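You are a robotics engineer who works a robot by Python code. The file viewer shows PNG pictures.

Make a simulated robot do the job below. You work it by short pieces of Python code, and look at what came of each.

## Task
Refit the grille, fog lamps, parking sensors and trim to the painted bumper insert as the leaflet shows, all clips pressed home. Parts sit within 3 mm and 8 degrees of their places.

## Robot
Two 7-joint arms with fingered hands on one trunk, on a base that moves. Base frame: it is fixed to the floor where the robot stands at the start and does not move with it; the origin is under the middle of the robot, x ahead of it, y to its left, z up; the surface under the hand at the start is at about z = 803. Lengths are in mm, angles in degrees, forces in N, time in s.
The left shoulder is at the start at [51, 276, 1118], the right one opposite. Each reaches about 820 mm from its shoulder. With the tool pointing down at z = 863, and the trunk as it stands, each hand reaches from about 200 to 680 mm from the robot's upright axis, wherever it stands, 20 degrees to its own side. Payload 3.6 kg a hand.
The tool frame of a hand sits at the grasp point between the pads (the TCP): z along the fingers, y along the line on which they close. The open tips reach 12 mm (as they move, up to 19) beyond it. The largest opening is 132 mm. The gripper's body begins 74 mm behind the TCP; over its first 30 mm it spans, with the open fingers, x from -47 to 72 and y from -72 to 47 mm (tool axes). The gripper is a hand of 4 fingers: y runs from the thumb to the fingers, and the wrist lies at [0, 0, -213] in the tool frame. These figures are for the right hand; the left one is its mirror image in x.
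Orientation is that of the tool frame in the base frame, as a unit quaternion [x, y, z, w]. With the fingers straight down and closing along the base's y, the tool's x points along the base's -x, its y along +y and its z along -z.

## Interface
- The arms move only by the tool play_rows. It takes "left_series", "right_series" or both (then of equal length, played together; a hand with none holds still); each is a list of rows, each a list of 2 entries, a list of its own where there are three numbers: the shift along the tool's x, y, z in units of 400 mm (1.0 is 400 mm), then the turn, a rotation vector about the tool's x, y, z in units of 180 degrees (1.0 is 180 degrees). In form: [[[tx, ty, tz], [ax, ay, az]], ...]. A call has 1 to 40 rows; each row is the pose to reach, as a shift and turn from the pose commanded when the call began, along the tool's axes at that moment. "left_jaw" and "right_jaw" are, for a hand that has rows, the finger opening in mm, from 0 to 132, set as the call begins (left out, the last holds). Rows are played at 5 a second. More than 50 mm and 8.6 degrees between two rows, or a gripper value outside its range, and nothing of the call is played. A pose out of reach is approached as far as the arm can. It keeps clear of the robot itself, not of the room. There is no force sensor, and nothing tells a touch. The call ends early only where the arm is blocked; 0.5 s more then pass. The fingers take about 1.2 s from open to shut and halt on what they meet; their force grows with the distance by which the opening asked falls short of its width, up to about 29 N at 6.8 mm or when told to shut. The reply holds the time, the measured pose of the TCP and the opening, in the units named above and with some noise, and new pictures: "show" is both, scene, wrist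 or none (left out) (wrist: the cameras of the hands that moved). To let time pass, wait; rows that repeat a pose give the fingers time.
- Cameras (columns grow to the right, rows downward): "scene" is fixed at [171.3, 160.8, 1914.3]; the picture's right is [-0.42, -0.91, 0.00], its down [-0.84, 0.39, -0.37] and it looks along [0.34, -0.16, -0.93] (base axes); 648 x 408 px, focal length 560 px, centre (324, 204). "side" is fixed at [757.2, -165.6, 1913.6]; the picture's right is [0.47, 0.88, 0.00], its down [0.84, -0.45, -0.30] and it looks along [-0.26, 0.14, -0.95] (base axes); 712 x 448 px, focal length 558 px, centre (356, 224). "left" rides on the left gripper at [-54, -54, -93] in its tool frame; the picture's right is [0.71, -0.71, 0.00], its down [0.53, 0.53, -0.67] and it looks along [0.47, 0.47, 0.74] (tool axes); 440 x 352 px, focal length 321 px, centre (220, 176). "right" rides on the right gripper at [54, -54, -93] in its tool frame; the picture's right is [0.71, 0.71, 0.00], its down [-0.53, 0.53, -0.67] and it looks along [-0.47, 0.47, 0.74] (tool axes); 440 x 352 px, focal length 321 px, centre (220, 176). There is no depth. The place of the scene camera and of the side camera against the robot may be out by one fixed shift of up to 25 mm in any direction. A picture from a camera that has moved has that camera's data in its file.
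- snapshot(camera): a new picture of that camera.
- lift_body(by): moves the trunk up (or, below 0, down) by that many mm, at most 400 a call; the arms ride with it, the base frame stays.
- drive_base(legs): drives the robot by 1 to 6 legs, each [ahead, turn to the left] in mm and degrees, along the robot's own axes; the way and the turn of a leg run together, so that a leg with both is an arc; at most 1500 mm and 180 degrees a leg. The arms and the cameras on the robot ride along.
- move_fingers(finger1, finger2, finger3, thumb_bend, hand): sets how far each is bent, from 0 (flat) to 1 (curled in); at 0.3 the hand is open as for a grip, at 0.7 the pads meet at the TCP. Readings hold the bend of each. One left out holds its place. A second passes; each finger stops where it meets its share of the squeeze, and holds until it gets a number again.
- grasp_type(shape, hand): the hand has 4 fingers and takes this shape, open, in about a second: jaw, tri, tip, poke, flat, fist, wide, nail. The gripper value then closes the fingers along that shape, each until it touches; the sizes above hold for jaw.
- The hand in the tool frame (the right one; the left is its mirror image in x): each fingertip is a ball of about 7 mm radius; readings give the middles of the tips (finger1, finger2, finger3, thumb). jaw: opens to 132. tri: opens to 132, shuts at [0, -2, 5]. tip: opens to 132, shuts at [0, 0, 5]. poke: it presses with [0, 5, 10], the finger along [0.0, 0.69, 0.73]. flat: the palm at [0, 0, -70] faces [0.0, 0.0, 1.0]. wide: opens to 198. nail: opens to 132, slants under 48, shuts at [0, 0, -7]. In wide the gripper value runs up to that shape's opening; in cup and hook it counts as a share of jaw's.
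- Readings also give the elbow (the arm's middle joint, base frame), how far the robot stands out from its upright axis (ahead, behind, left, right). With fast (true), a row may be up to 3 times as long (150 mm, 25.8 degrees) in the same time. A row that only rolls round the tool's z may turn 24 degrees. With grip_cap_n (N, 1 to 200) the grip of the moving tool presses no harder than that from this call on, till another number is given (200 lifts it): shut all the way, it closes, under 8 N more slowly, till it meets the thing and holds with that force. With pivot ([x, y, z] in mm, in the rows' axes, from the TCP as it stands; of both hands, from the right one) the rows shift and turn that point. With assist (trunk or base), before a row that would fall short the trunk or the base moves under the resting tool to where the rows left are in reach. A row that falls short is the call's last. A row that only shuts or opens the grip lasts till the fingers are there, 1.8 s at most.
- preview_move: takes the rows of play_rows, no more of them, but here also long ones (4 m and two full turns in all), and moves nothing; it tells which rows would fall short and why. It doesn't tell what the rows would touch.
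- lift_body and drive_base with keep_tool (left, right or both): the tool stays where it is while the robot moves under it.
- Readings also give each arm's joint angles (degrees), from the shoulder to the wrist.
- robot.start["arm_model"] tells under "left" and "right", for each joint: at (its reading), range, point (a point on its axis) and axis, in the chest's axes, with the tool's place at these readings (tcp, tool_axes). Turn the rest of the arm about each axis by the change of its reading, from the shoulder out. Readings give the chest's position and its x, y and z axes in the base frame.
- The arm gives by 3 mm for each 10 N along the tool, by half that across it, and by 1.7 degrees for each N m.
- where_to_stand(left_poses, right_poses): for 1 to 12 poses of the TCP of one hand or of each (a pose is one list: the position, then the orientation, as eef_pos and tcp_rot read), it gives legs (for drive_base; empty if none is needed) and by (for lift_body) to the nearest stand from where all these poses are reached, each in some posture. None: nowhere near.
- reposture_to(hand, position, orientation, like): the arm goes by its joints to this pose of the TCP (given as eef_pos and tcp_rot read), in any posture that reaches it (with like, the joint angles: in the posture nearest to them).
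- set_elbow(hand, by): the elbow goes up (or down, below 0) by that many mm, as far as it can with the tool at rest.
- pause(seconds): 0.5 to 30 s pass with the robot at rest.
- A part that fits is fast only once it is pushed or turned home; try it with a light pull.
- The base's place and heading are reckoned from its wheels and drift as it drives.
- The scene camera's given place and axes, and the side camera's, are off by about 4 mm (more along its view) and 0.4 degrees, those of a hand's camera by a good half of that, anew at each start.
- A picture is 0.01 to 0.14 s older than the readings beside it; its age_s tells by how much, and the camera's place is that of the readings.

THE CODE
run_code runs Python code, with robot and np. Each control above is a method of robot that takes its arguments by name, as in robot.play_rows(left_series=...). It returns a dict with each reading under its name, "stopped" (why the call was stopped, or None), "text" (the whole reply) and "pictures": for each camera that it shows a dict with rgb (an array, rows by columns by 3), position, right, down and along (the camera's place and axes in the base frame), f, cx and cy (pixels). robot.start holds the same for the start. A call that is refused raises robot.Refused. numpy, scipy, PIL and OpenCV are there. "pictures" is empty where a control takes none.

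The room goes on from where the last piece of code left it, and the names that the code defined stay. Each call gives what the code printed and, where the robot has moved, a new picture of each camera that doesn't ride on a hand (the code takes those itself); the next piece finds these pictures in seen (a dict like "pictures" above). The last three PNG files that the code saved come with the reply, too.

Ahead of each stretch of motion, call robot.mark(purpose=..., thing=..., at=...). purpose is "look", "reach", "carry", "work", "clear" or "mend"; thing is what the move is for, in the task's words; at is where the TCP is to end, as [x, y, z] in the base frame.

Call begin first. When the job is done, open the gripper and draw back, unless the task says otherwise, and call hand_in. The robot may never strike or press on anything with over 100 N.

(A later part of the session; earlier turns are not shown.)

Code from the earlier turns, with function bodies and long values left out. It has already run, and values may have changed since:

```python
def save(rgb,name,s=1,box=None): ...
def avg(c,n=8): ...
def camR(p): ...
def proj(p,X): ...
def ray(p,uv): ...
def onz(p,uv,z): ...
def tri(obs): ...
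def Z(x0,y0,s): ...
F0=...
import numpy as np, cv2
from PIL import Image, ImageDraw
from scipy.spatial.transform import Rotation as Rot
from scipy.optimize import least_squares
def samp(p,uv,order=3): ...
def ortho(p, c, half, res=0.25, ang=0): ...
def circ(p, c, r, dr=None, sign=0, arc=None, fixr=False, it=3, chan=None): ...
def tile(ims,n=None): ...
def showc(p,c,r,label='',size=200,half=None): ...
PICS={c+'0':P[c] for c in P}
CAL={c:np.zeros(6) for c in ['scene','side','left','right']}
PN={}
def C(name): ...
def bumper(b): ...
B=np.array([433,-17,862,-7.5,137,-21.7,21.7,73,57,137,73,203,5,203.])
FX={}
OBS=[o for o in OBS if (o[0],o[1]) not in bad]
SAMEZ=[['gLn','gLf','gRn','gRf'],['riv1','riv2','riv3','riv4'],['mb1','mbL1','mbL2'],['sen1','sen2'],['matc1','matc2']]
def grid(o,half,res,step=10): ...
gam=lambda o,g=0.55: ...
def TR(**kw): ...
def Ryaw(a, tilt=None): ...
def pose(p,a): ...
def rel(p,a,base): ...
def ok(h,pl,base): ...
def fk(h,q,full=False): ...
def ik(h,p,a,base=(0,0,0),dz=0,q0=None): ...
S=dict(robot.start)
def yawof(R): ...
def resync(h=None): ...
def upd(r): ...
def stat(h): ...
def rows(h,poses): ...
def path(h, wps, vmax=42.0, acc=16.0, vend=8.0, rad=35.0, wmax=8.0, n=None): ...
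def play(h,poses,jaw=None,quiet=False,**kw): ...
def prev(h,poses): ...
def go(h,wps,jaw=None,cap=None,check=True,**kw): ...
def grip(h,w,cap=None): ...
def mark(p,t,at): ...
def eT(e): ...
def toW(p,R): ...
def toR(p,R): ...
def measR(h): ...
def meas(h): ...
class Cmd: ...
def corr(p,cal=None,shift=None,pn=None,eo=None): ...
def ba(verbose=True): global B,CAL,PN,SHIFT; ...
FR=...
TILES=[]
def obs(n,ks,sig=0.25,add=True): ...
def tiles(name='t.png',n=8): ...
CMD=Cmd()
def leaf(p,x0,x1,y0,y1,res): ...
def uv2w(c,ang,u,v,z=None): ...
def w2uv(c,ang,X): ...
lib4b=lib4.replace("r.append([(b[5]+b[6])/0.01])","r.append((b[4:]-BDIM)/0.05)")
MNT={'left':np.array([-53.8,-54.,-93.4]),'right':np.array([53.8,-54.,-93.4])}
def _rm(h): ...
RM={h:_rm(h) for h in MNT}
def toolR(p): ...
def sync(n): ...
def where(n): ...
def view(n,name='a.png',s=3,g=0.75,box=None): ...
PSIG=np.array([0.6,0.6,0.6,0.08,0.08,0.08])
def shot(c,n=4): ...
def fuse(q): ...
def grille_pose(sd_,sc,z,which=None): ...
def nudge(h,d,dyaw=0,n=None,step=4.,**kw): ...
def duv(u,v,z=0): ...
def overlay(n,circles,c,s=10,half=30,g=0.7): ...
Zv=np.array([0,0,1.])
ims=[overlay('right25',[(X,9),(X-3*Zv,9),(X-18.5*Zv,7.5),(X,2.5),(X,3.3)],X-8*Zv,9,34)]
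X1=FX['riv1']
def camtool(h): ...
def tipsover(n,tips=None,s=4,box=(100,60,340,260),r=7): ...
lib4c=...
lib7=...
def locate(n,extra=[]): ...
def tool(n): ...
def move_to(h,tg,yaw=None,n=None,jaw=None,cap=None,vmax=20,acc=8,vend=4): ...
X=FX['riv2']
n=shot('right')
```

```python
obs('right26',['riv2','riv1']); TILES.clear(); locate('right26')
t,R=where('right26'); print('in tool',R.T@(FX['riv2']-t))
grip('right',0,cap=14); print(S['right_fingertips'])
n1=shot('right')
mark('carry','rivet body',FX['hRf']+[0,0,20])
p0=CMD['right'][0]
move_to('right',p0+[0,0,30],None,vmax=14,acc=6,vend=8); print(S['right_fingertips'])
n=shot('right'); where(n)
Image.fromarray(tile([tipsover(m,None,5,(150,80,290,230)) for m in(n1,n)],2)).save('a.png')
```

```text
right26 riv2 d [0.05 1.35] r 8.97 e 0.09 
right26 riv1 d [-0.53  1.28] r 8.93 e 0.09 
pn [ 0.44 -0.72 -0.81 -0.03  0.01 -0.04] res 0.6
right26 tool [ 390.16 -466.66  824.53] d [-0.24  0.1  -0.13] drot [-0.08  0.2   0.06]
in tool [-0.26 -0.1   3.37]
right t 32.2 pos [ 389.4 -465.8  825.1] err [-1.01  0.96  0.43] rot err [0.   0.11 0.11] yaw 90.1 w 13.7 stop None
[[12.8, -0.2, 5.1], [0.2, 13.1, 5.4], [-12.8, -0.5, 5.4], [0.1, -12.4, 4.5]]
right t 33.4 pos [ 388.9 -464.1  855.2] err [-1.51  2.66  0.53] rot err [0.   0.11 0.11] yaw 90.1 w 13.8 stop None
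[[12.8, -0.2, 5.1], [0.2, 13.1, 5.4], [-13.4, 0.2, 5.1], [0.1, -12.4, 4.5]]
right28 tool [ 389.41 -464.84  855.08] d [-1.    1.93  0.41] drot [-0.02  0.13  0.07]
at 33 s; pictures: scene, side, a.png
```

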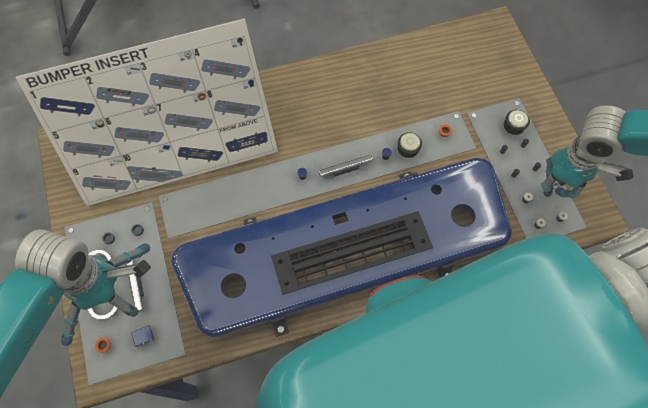

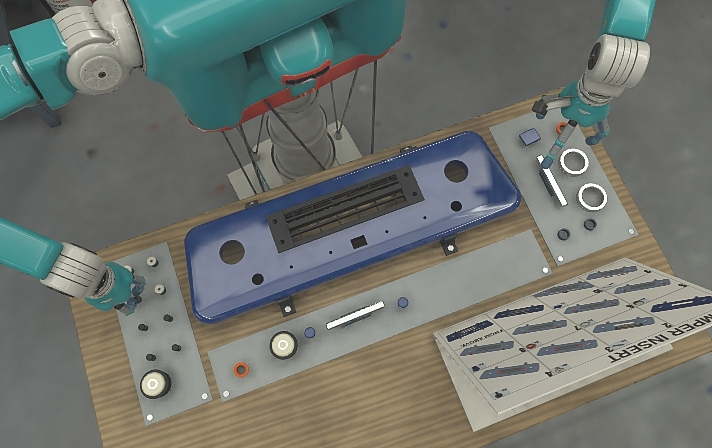

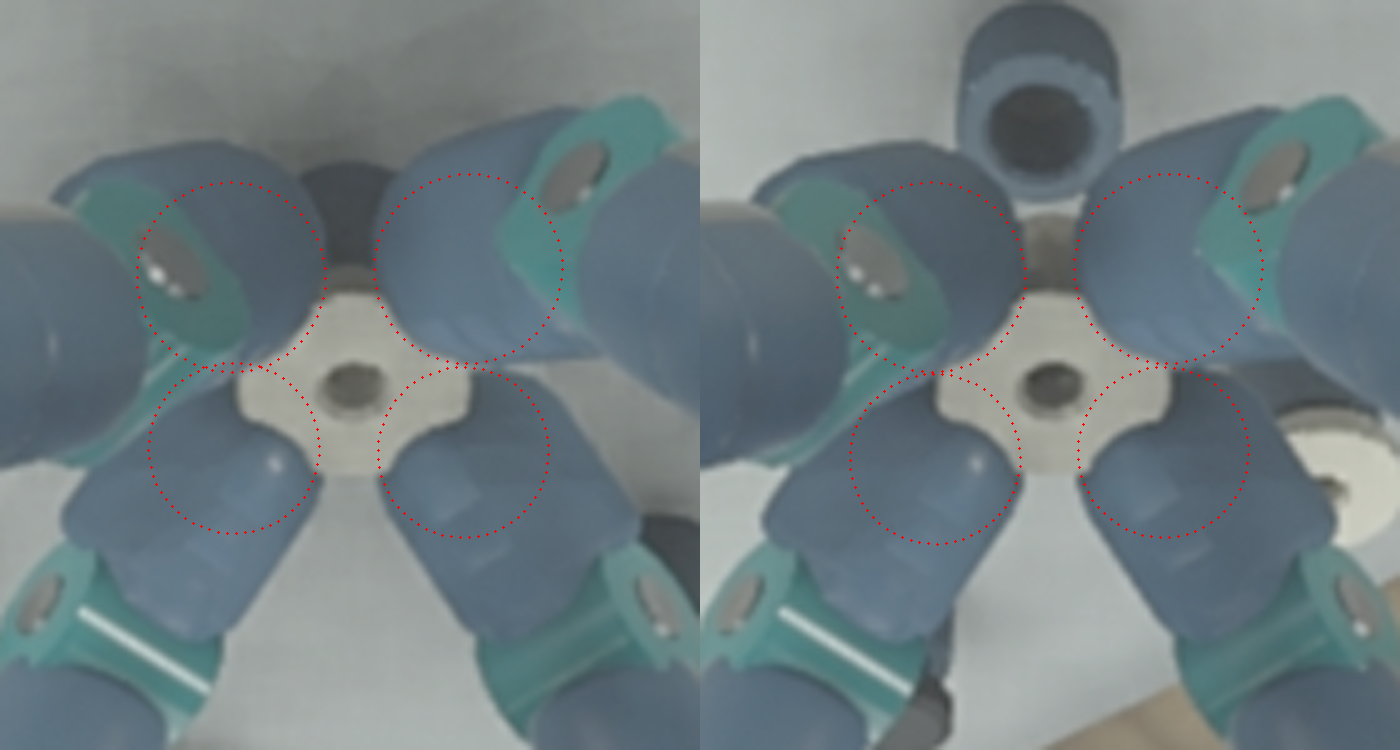

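```python
bc=np.array([B[0],B[1],B[2]]); ba_=B[3]
for nm,(u,v) in dict(GLf=(22,138),GLn=(-22,138),GRf=(22,-138),GRn=(-22,-138)).items():
    FX[nm]=uv2w(bc,ba_,u+0.5,v-0.4,B[2]+4.5); FR[nm]=(4.5,1)
for m in ('side23','scene24'): obs(m,['GLf','GLn','GRf','GRn'],0.4)
SAMEZ.append(['GLf','GLn','GRf','GRn']); TILES.clear()
def carry(h,tg,yaw=None,ztr=912,jaw=None,**kw):
    p0=CMD[h][0]; tg=np.array(tg,float); w=[]
    if p0[2]<ztr-3: w.append(([p0[0],p0[1],ztr],None))
    if tg[2]<ztr-3: w.append(([tg[0],tg[1],ztr],yaw))
    w.append((tg,yaw))
    r=go(h,w,jaw,**{**dict(rad=30,vend=6,acc=14),**kw})
    if r['stopped']: resync(h)
    return r
H=FX['GRf']
carry('right',H+[0,0,33],90); print(S['right_joint angles'])
n=shot('right'); where(n); view(n,'a.png',3)
obs(n,['GRf','GRn','sRo','sRi'],add=False); tiles()
```

```text
side23 GLf d [-0.06  0.1 ] r 4.62 e 0.08 
side23 GLn d [-0.06 -0.02] r 4.7 e 0.17 
side23 GRf d [-0.12  0.01] r 4.59 e 0.21 BAD
side23 GRn d [-0.32 -0.35] r 4.83 e 0.17 
scene24 GLf d [0.07 0.01] r 4.41 e 0.1 
scene24 GLn d [0.33 0.22] r 4.79 e 0.19 
scene24 GRf d [ 0.06 -0.25] r 4.55 e 0.14 
scene24 GRn d [-0.14 -0.57] r 4.33 e 0.23 BAD
right t 36.5 pos [ 437.7 -163.9  898.6] err [-1.16  0.02  1.15] rot err [ 0.23 -0.    0.  ] yaw 90.0 w 13.8 stop None
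[49.0, 44.7, -61.7, 129.6, 64.4, -98.6, -2.9]
right29 tool [ 438.58 -163.17  898.45] d [-0.28  0.74  1.  ] drot [ 0.28 -0.04  0.  ]
right29 GRf d [-0.77  0.2 ] r 4.74 e 0.05 
right29 GRn d [-0.86  0.25] r 4.74 e 0.0 
right29 sRo d [ 1.18 -1.52] r 3.91 e 0.33 BAD
right29 sRi d [-1.08 -0.05] r 3.15 e 0.04
at 36 s; pictures: scene, side, a.png, t.png
```

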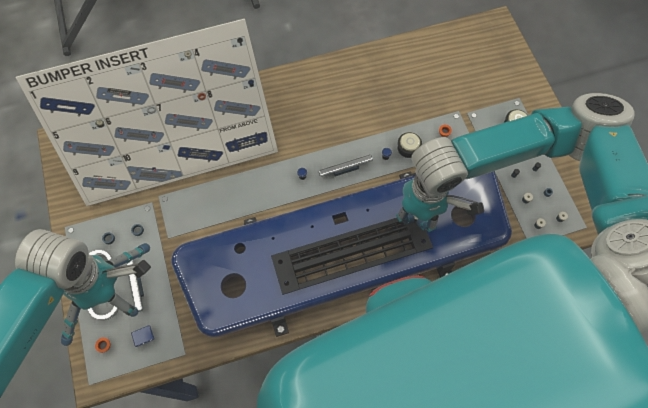

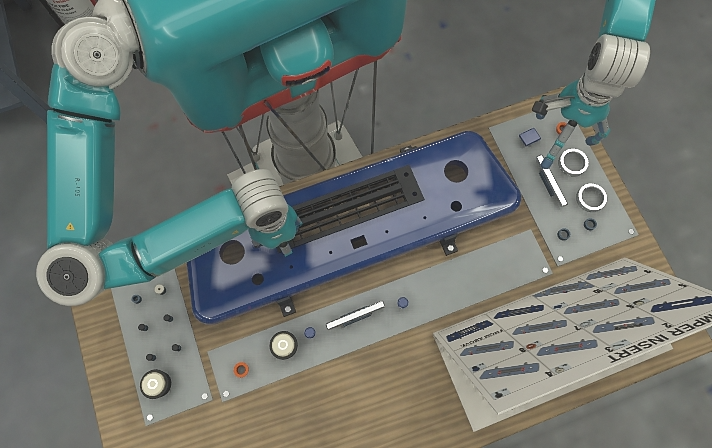

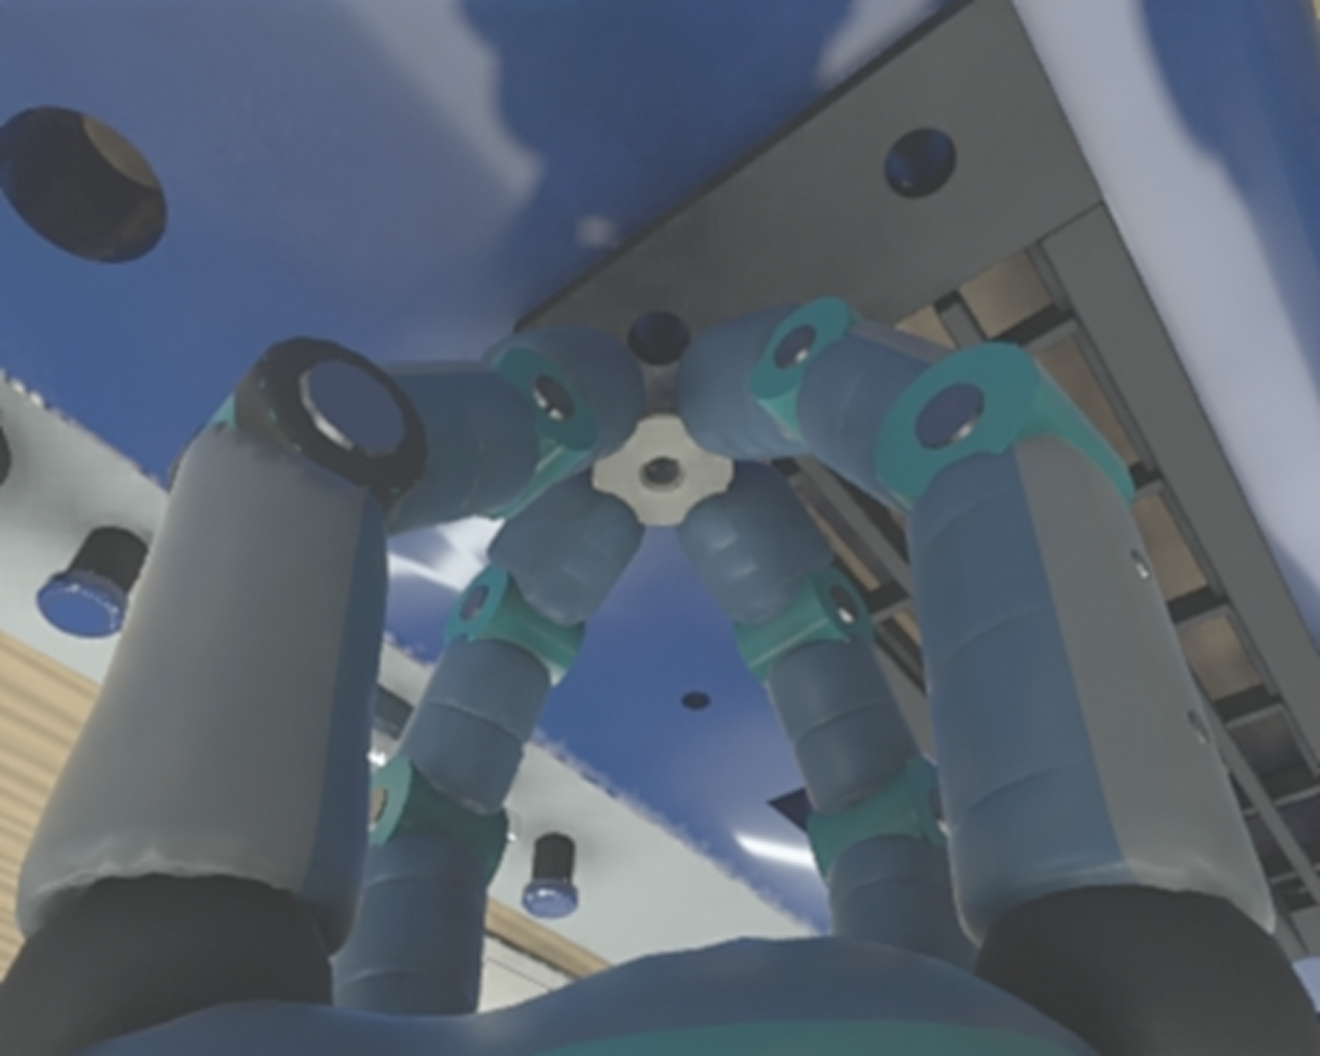

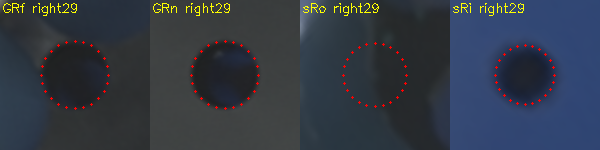

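```python
for k in ['GLf','GLn','GRf','GRn']: FR[k]=(4.72,1)
obs('right29',['GRf','GRn','sRi','senR']); TILES.clear()
ba()
print({k:np.r_[w2uv(B,B[3],FX[k]),FX[k][2]-B[2]].round(2) for k in ['GLf','GLn','GRf','GRn']})
def inhand(n):
    p=PICS[n]; q=camtool(p['cam']); q['rgb']=p['rgb']; q['f32']=p['f32']; return q
def overlay2(p,circles,c,s=10,half=30,g=0.6):
    u=proj(p,c); x0,y0=int(u[0]-half),int(u[1]-half)
    xs=(np.arange(2*half*s)+0.5)/s; UV=np.stack(np.meshgrid(x0+xs,y0+xs),-1)
    im=np.ascontiguousarray(gam(np.clip(samp(p,UV),0,255),g))
    cols=[(255,0,0),(0,255,0),(0,128,255),(255,255,0),(255,0,255),(0,255,255)]
    for i,(cc,r) in enumerate(circles):
        t=np.radians(np.arange(0,360,10)); q=(proj(p,np.array(cc)+r*np.stack([np.cos(t),np.sin(t),0*t],1))-[x0,y0])*s
        for a in q: cv2.circle(im,(int(a[0]),int(a[1])),1,cols[i%6],-1)
    return im
ims=[]
for n in ['right26','right27','right28','right29']:
    q=inhand(n); c,rr,e=circ(q,[0,0,4.0],2.3,1.0,1); print(n,c,rr,e)
    c0=np.array([c[0],c[1],3.4])
    ims.append(overlay2(q,[(c0,9),(c0,3.3),(c0+3*Zv,9),(c0+17*Zv,4),(c0+17*Zv,3)],c0+10*Zv,9,40))
Image.fromarray(tile(ims,2)).save('a.png')
t,R=where('right29'); print('hole in tool',R.T@(FX['GRf']-t),R.T@(FX['hRf']-t))
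p=C('right29'); E=uv2w(B,B[3],0,-150)
Image.fromarray(tile([grid(gam(ortho(p,[E[0],E[1],z],(45,25),0.1,B[3]),0.5),(45,25),0.1,5) for z in(FX['GRf'][2],B[2])],2)).save('b.png')
```

```text
right29 GRf d [-0.76  0.2 ] r 4.74 e 0.05 
right29 GRn d [-0.86  0.24] r 4.74 e 0.01 
right29 sRi d [-1.08 -0.05] r 3.15 e 0.04 
right29 senR d [-0.92  0.31] r 11.25 e 0.03 
scene [ 0.2   1.04 -1.55  0.03 -0.15  0.15] [2.28 2.67 3.92 0.15 0.11 0.06]
side [ 0.09  1.27  0.42 -0.2  -0.18  0.12] [2.29 2.69 3.86 0.18 0.12 0.07]
left [ 1.08  0.83  2.64  0.07  0.02 -0.1 ] [0.66 1.03 1.17 0.13 0.13 0.1 ]
right [ 0.52 -0.21 -1.77  0.08 -0.13 -0.04] [0.15 1.04 1.25 0.11 0.1  0.11]
EO {0: array([-0.02,  0.37,  0.1 ]), 1: array([0., 0., 0.])} B [434.47 -23.66 860.02  -7.56 138.   -22.    22.    74.    58.   138.    74.   205.     6.   235.  ] sd [0.53 0.49 1.45 0.07] cost 10.9 346
big []
pn {'right2': [-0.08, -0.19, -0.18, -0.03, 0.01, -0.01], 'right25': [-0.17, 0.43, 0.26, 0.02, -0.0, 0.02], 'right26': [0.18, -0.38, -0.46, -0.02, 0.01, -0.02], 'right29': [0.4, -0.1, 0.22, 0.0, -0.03, -0.02]}
{'GLf': array([ 22.5, 137.6,   5. ]), 'GLn': array([-21.36, 137.68,   5.  ]), 'GRf': array([  22.4 , -138.57,    5.  ]), 'GRn': array([ -21.63, -138.55,    5.  ])}
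right26 [-0.32 -0.01  4.  ] 2.309021982320953 0.050920521372472174
right27 [-0.48  1.03  4.  ] 2.3491874318426422 0.03603573175902608
right28 [-0.44  0.97  4.  ] 2.333643454193669 0.04222563950298541
right29 [-0.42  0.9   4.  ] 2.333937808223008 0.04609043906242391
right29 tool [ 439.04 -163.29  898.69] d [0.18 0.63 1.24] drot [ 0.28 -0.07 -0.01]
hole in tool [ 0.63 -0.85 33.67] [ 0.95 -0.25 38.67]
at 36 s; pictures: a.png, b.png
```

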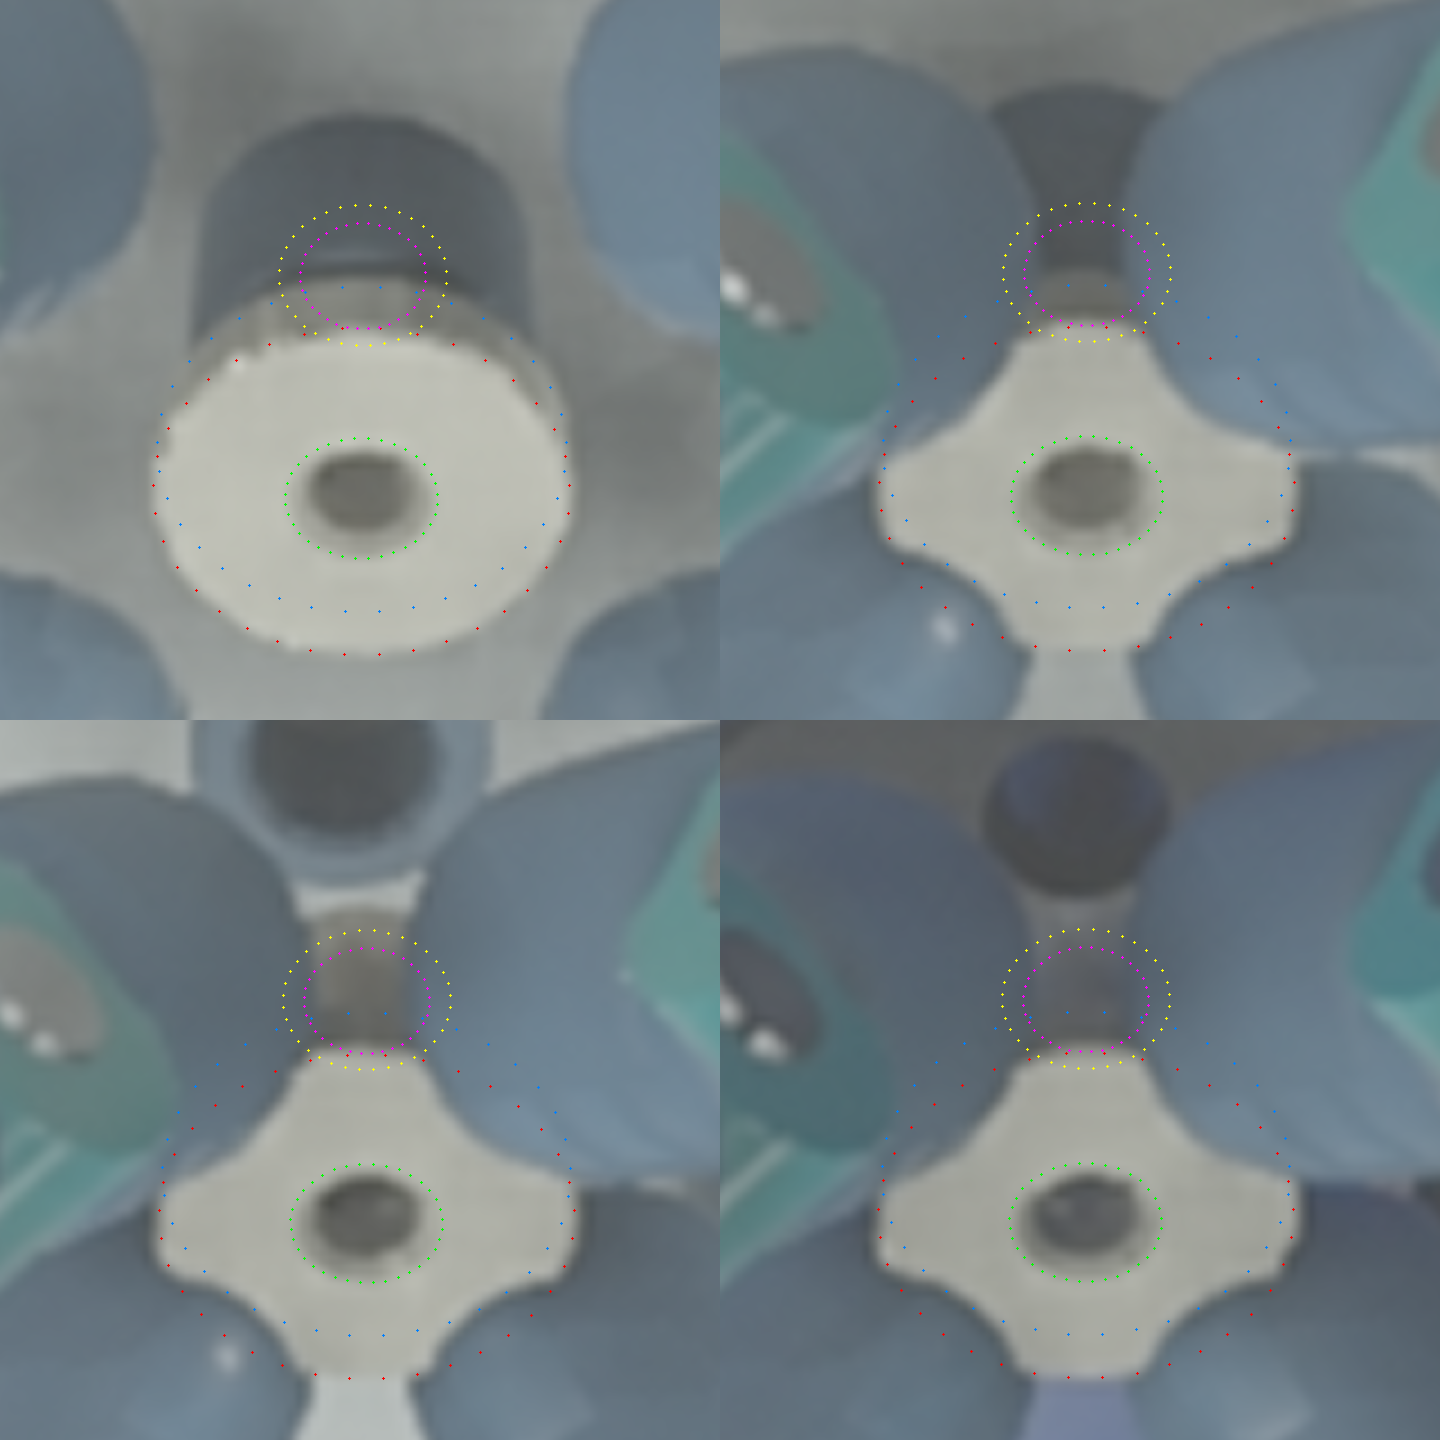

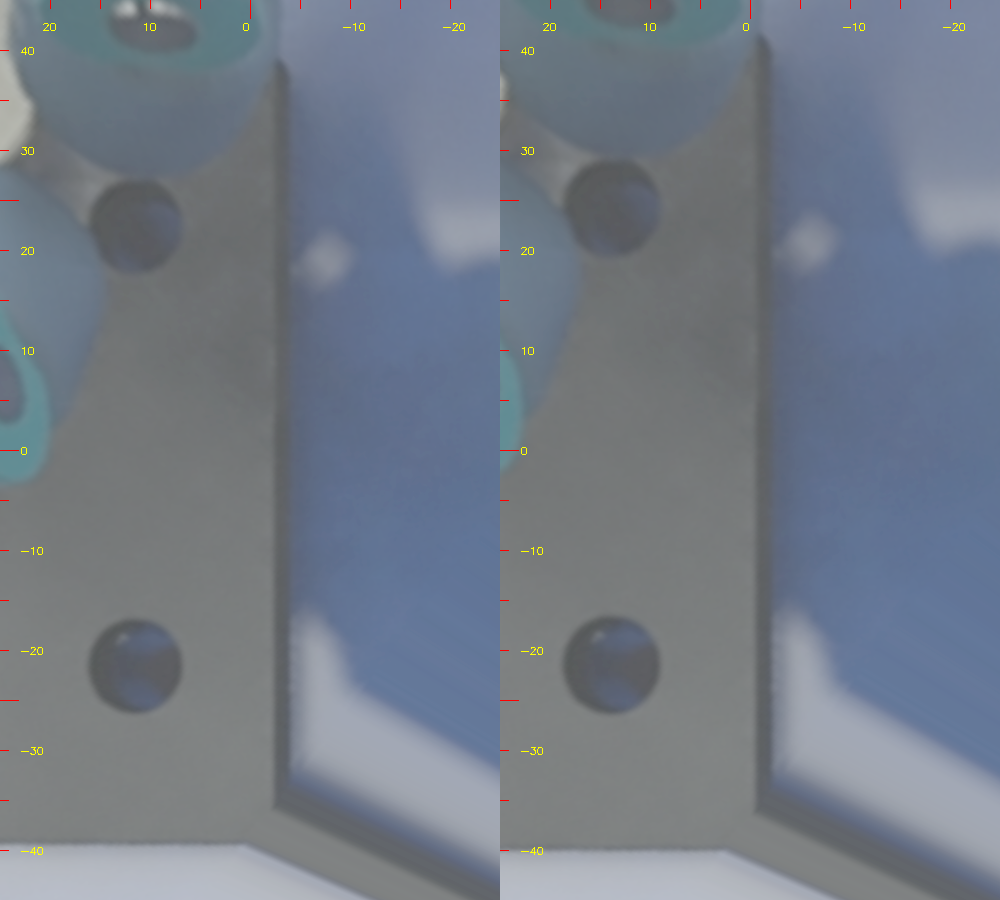

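```python
def aim(n,tip,hole,gap=0.0):
    # world shift that brings the tool point `tip` to `gap` above the world point `hole`
    t,R=tool(n); d=np.array(hole)+[0,0,gap]-(t+R@np.array(tip)); print('aim',d); return d
def see(h,ks,show=False,sig=0.25):
    n=shot(h); obs(n,ks,sig); locate(n)
    if show: tiles()
    TILES.clear(); where(n); return n
tip=np.array([0.0,0.35,21.0])
Hh=0.3*FX['GRf']+0.7*FX['hRf']; Hh[2]=FX['GRf'][2]
d=aim('right29',tip,Hh,1.5)
nudge('right',d,n=3)
n=see('right',['GRn','senR','sRi'])
d=aim(n,tip,Hh,0)
t,R=tool(n); 
Image.fromarray(overlay2(C(n),[(FX['GRf'],4.75),(t+R@tip,4)],FX['GRf'],12,35)).save('a.png')
```

```text
aim [ -0.84  -0.7  -11.18]
right t 37.6 pos [ 438.7 -164.2  886.4] err [0.68 0.42 0.13] rot err [ 0.23 -0.    0.11] yaw 90.1 w 13.8 stop None
right30 GRn d [ 0.41 -0.16] r 4.75 e 0.01 
right30 senR d [ 0.71 -0.1 ] r 11.29 e 0.03 
right30 sRi d [0.3  0.16] r 3.14 e 0.04 
pn [-0.42  0.15 -0.14  0.03  0.03 -0.08] res 0.8
right30 tool [ 438.31 -163.65  886.59] d [0.28 0.97 0.32] drot [0.29 0.02 0.06]
aim [-0.07 -0.34 -0.58]
at 38 s; pictures: scene, side, a.png
```

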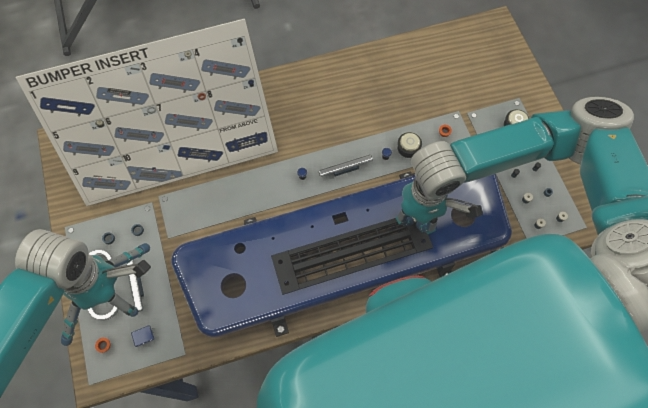

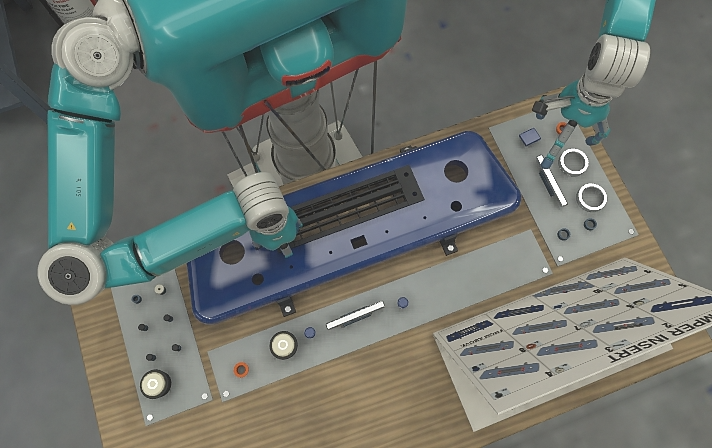

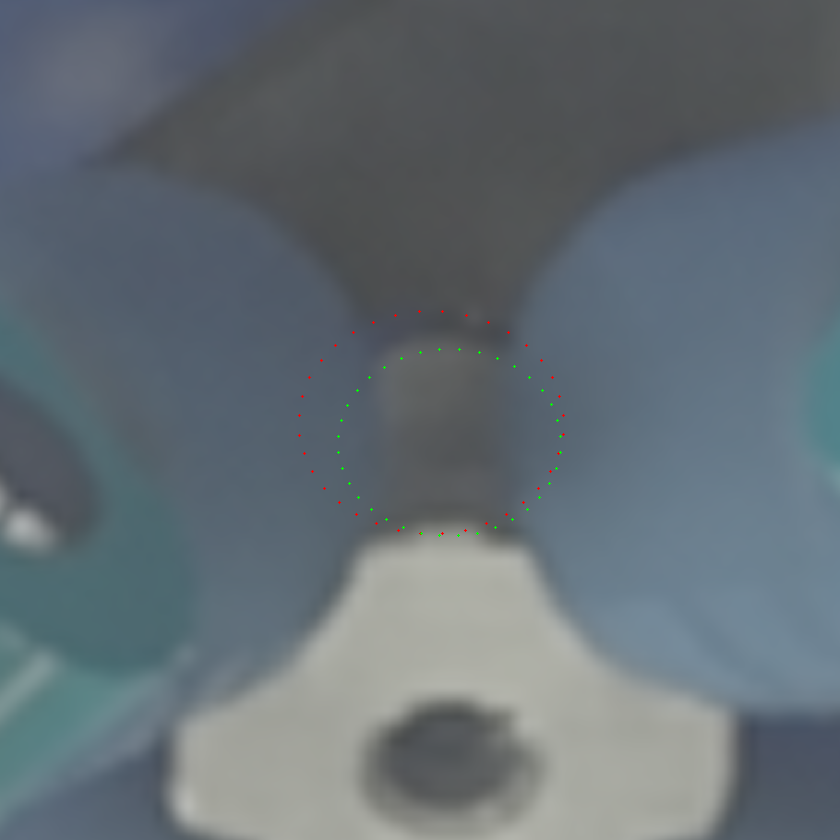

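```python
def insert(h,dxy,depth,n=4,**kw):
    p0,R0=CMD[h]; dxy=np.array([dxy[0],dxy[1],0])
    zs=np.linspace(0,depth,n+1)[1:]; zs[0]*=0.6
    r=play(h,[(p0+dxy-[0,0,z],R0) for z in zs],**kw)
    if r['stopped']: resync(h)
    return r
insert('right',d,9.0); print(S['right_fingertips'])
n=see('right',['GRn','senR','sRi'])
q=inhand(n); c,rr,e=circ(q,[0,0.5,4.0],2.3,1.0,1); print(n,c,rr,e)
view(n,'a.png',3)
```

```text
right t 38.6 pos [ 438.3 -163.8  877.8] err [0.35 1.16 0.53] rot err [ 0.23 -0.    0.  ] yaw 90.0 w 13.4 stop None
[[9.0, 0.3, 2.9], [-0.4, 9.8, 2.6], [-10.1, 0.1, 3.1], [0.2, -10.2, 3.4]]
right31 GRn d [ 0.18 -0.17] r 4.74 e 0.04 
senR out
right31 sRi d [-0.4  -0.59] r 3.11 e 0.05 
pn [-0.25 -0.13  0.45  0.02 -0.02  0.  ] res 0.4
right31 tool [ 438.04 -163.83  877.99] d [0.09 1.13 0.71] drot [0.27 0.02 0.02]
right31 [-0.03  0.98  4.  ] 2.4092295700264184 0.07860926203338373
at 39 s; pictures: scene, side, a.png
```

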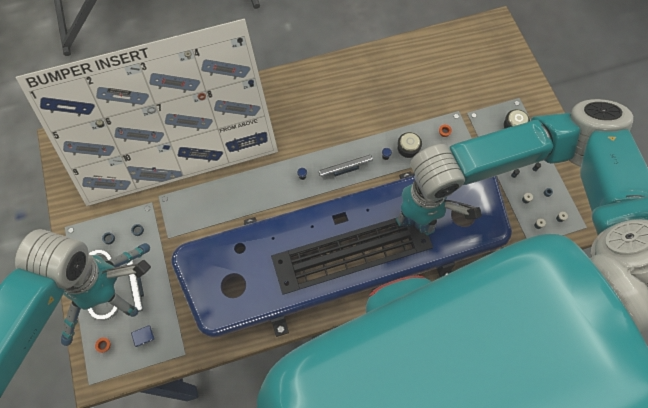

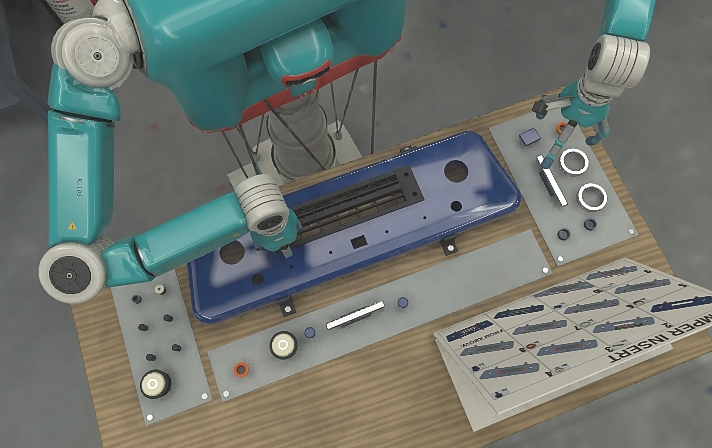

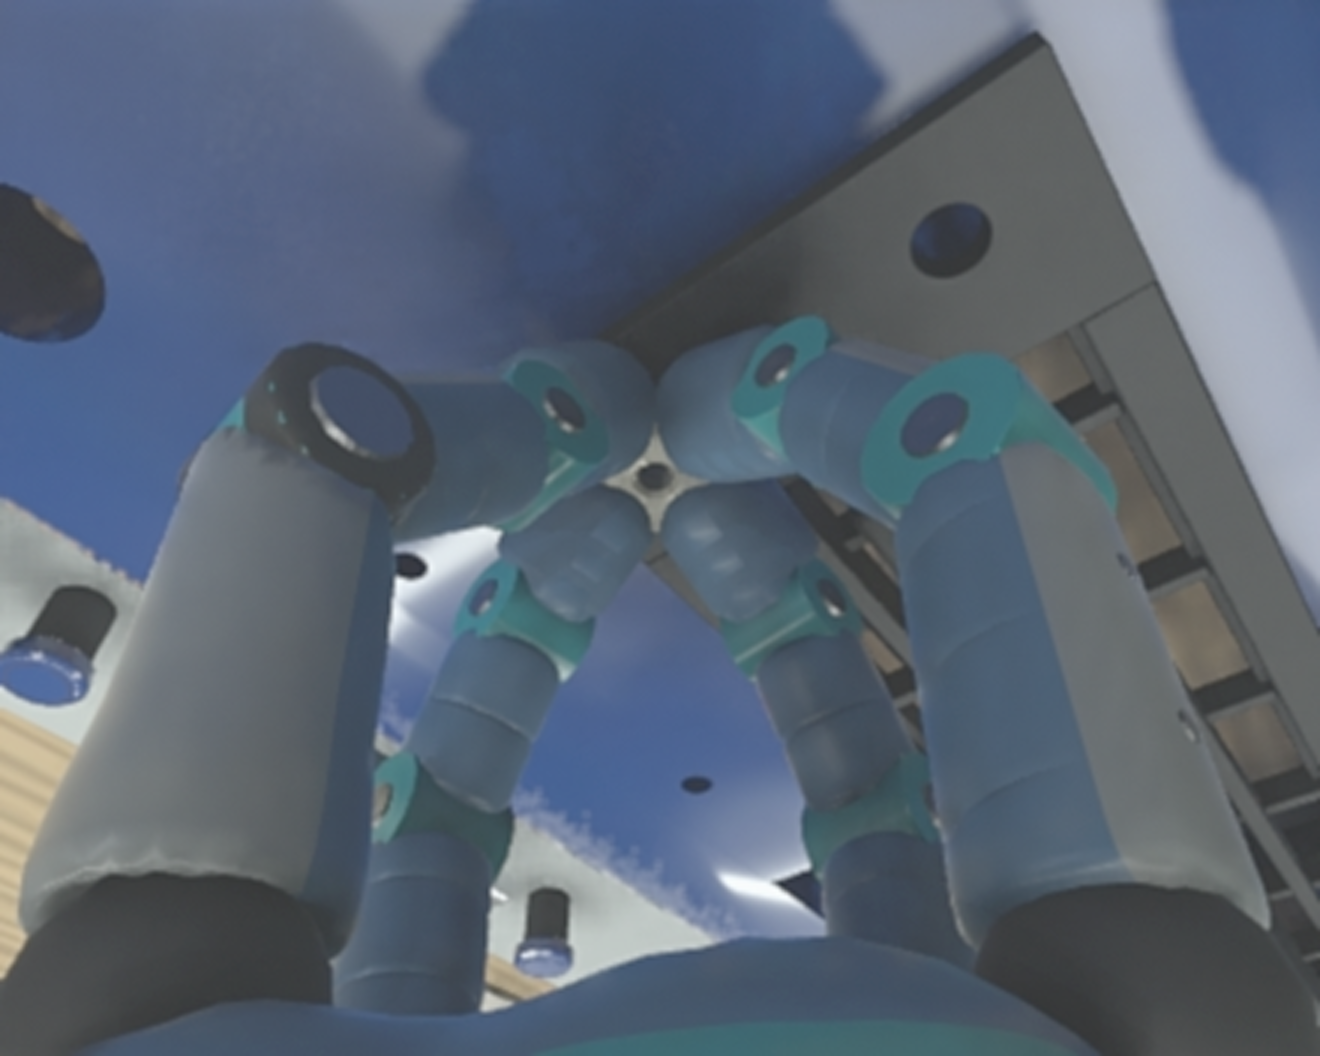

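```python
mark('work','rivet body',FX['GRf']+[0,0,14])
p0,R0=CMD['right']
play('right',[(p0+[0,0,z],R0) for z in(0.5,1,5,11,15)],jaw=28); print(S['right_fingertips'])
n=see('right',['GRn','senR','sRi'])
view(n,'a.png',3)
def height(n,xy,r,zs,sign=-1,arc=None):
    # height of a circle of radius r known to lie on the vertical through xy
    p=C(n); th=np.radians(np.arange(0,360,5.0) if arc is None else np.arange(arc[0],arc[1],4.0)); sc=[]
    for z in zs:
        rr=np.array([r-0.45,r+0.45]); X=np.stack([xy[0]+np.outer(np.cos(th),rr),xy[1]+np.outer(np.sin(th),rr),np.full((len(th),2),z)],-1)
        I=samp(p,proj(p,X)).astype(float); d=I[:,1]-I[:,0]
        sc.append(np.mean(np.linalg.norm(d,axis=1)) if sign==0 else sign*d.mean())
    return zs[int(np.argmax(sc))],round(max(sc),1)
z,s_=height(n,FX['hRf'],9,np.arange(862,885,0.1)); print('head top',z,s_,z-B[2])
c,rr,e=circ(C(n),[FX['hRf'][0],FX['hRf'][1],z],9,1.5,-1); print(c-FX['hRf'],rr,e)
```

```text
right t 40.8 pos [ 438.9 -163.8  893.2] err [0.95 1.16 0.93] rot err [ 0.23 -0.    0.  ] yaw 90.0 w 29.0 stop None
[[19.9, -0.2, 5.0], [-0.1, 21.3, 5.6], [-20.9, 1.1, 5.0], [0.5, -20.5, 5.2]]
right32 GRn d [0.66 0.31] r 4.76 e 0.01 
right32 senR d [0.75 0.22] r 11.28 e 0.02 
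right32 sRi d [0.55 0.26] r 3.12 e 0.04 
pn [-0.63 -0.28 -0.09  0.02  0.   -0.01] res 0.5
right32 tool [ 438.3  -163.91  892.59] d [0.35 1.05 0.32] drot [ 0.27 -0.01 -0.03]
head top 868.6000000000015 54.1 8.577368837532049
[ 0.17 -0.3   8.58] 8.989570366342512 0.05726281240627085
at 41 s; pictures: scene, side, a.png
```

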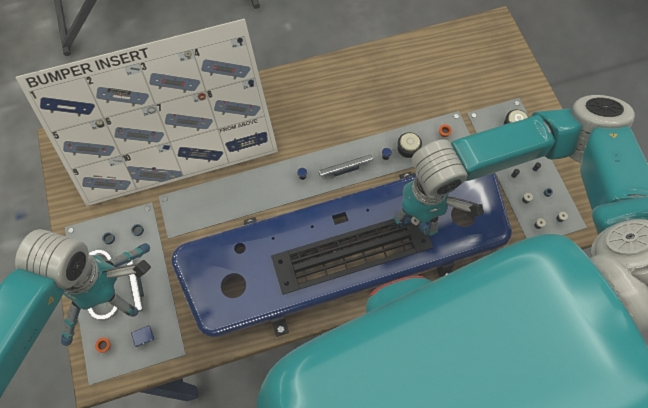

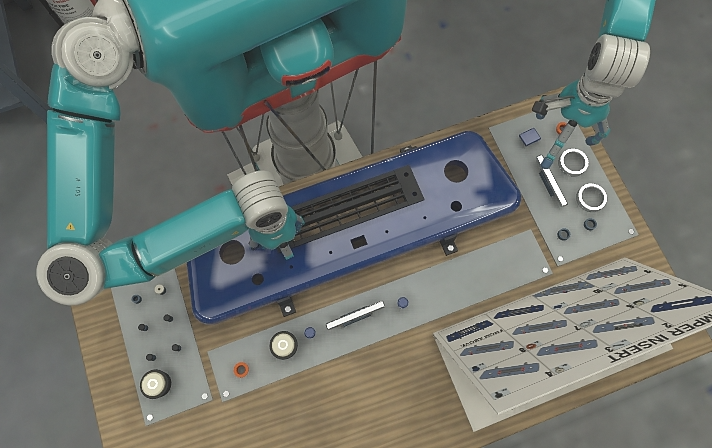

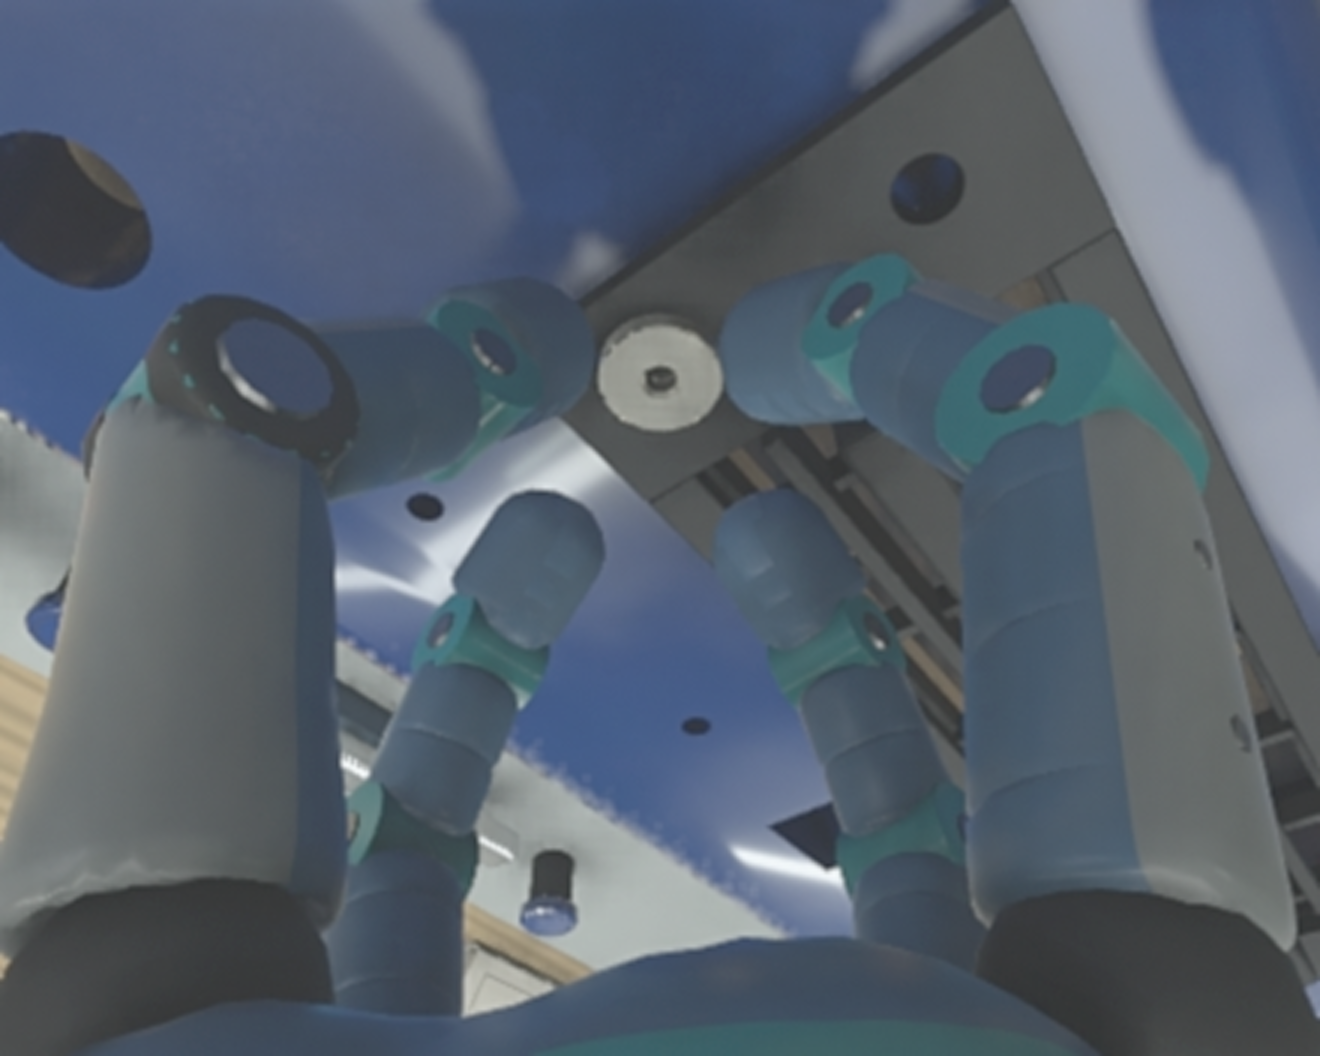

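```python
def press(h,n,X,extra=9,reach=12,jaw=0,cap=None,step=2.5):
    # closed fingertips onto the world point X, then `extra` mm farther
    t,R=tool(n); p0,R0=CMD[h]; d=np.array(X)+[0,0,reach]-t; L=-d[2]
    zs=[min(1.5,L/3)]+list(np.linspace(min(1.5,L/3),L,max(2,int(np.ceil(L/5)))+1)[1:])+list(L+np.linspace(0,extra,int(np.ceil(extra/step))+1)[1:])
    ps=[(p0+np.array([d[0],d[1],0])*min(1,(i+1)/2)-[0,0,z],R0) for i,z in enumerate(zs)]
    r=play(h,ps,jaw,**({'grip_cap_n':cap} if cap else {})); print(S[h+'_fingertips'])
    if r['stopped']: resync(h)
    return r
press('right',n,c,extra=9)
n=see('right',['GRn','sRi']); view(n,'a.png',2)
```

```text
right t 42.7 pos [ 440.3 -164.1  879.9] err [2.35 0.6  8.62] rot err [ 0.34 -0.57  0.  ] yaw 90.0 w 2.4 stop None
[[4.4, 0.2, 2.1], [0.4, 0.8, 1.8], [-5.2, -0.6, 4.9], [0.0, -5.2, 4.9]]
right33 GRn d [-0.57  0.41] r 4.77 e 0.04 
right33 sRi d [0.01 0.44] r 3.17 e 0.04 
pn [ 0.6  -0.1  -0.46 -0.01 -0.02  0.05] res 0.7
right33 tool [ 440.94 -163.7   878.64] d [2.99 0.99 7.36] drot [ 0.26 -0.58  0.04]
at 43 s; pictures: scene, side, a.png
```

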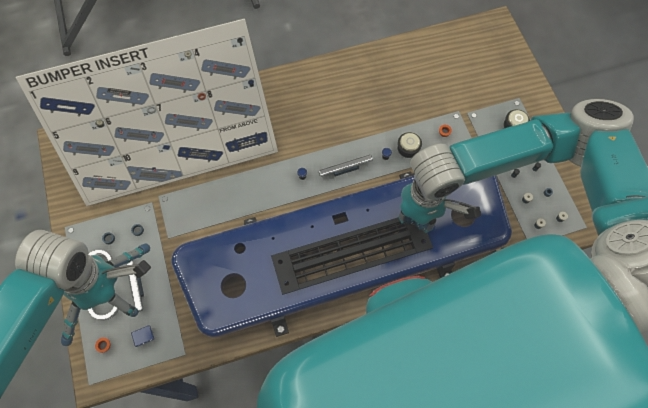

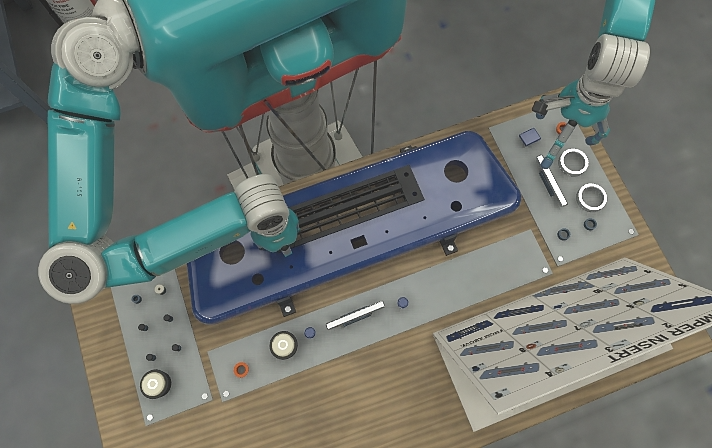

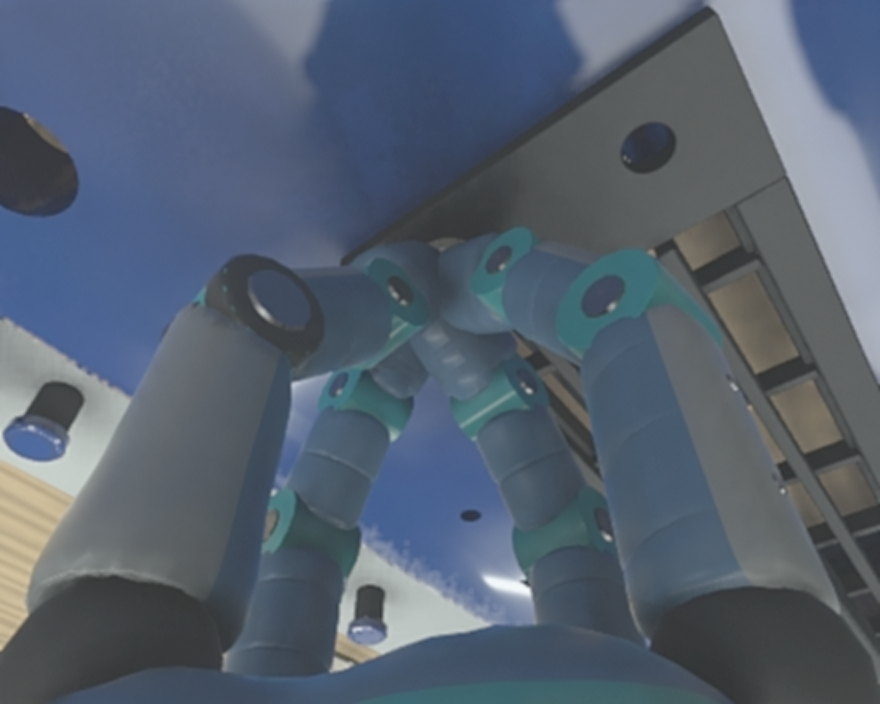

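```python
def hop(h,tg,yaw=None,ztr=912,jaw=None,**kw): return carry(h,tg,yaw,ztr,jaw,**kw)
def fetch_hover(h,k,thing,jaw,yaw=90,up=32,ztr=912,dz=3.5):
    X=FX[k]; mark('reach',thing,X+[0,0,dz])
    hop(h,X+[0,0,up],yaw,ztr,jaw,acc=18)
def descend(h,n,X,dz,jaw=None,yaw=None):
    t,R=tool(n); d=np.array(X)+[0,0,dz]-t
    return move_to(h,CMD[h][0]+d,yaw,jaw=jaw)
fetch_hover('right','riv3','rivet body',38)
n=see('right',['riv3','riv4','riv1'],True); view(n,'a.png',2)
```

```text
right t 45.6 pos [ 397.2 -414.8  853.6] err [ 0.72  1.93 -0.05] rot err [ 0.34 -0.   -0.11] yaw 89.9 w 38.0 stop None
right34 riv3 d [ 0.42 -0.13] r 8.81 e 0.1 
right34 riv4 d [0.41 0.02] r 8.87 e 0.08 
riv1 out
pn [-0.36  0.06 -0.06 -0.    0.    0.04] res 0.4
right34 tool [ 396.49 -414.59  853.14] d [ 0.02  2.15 -0.51] drot [0.32 0.   0.05]
at 46 s; pictures: scene, side, t.png, a.png
```

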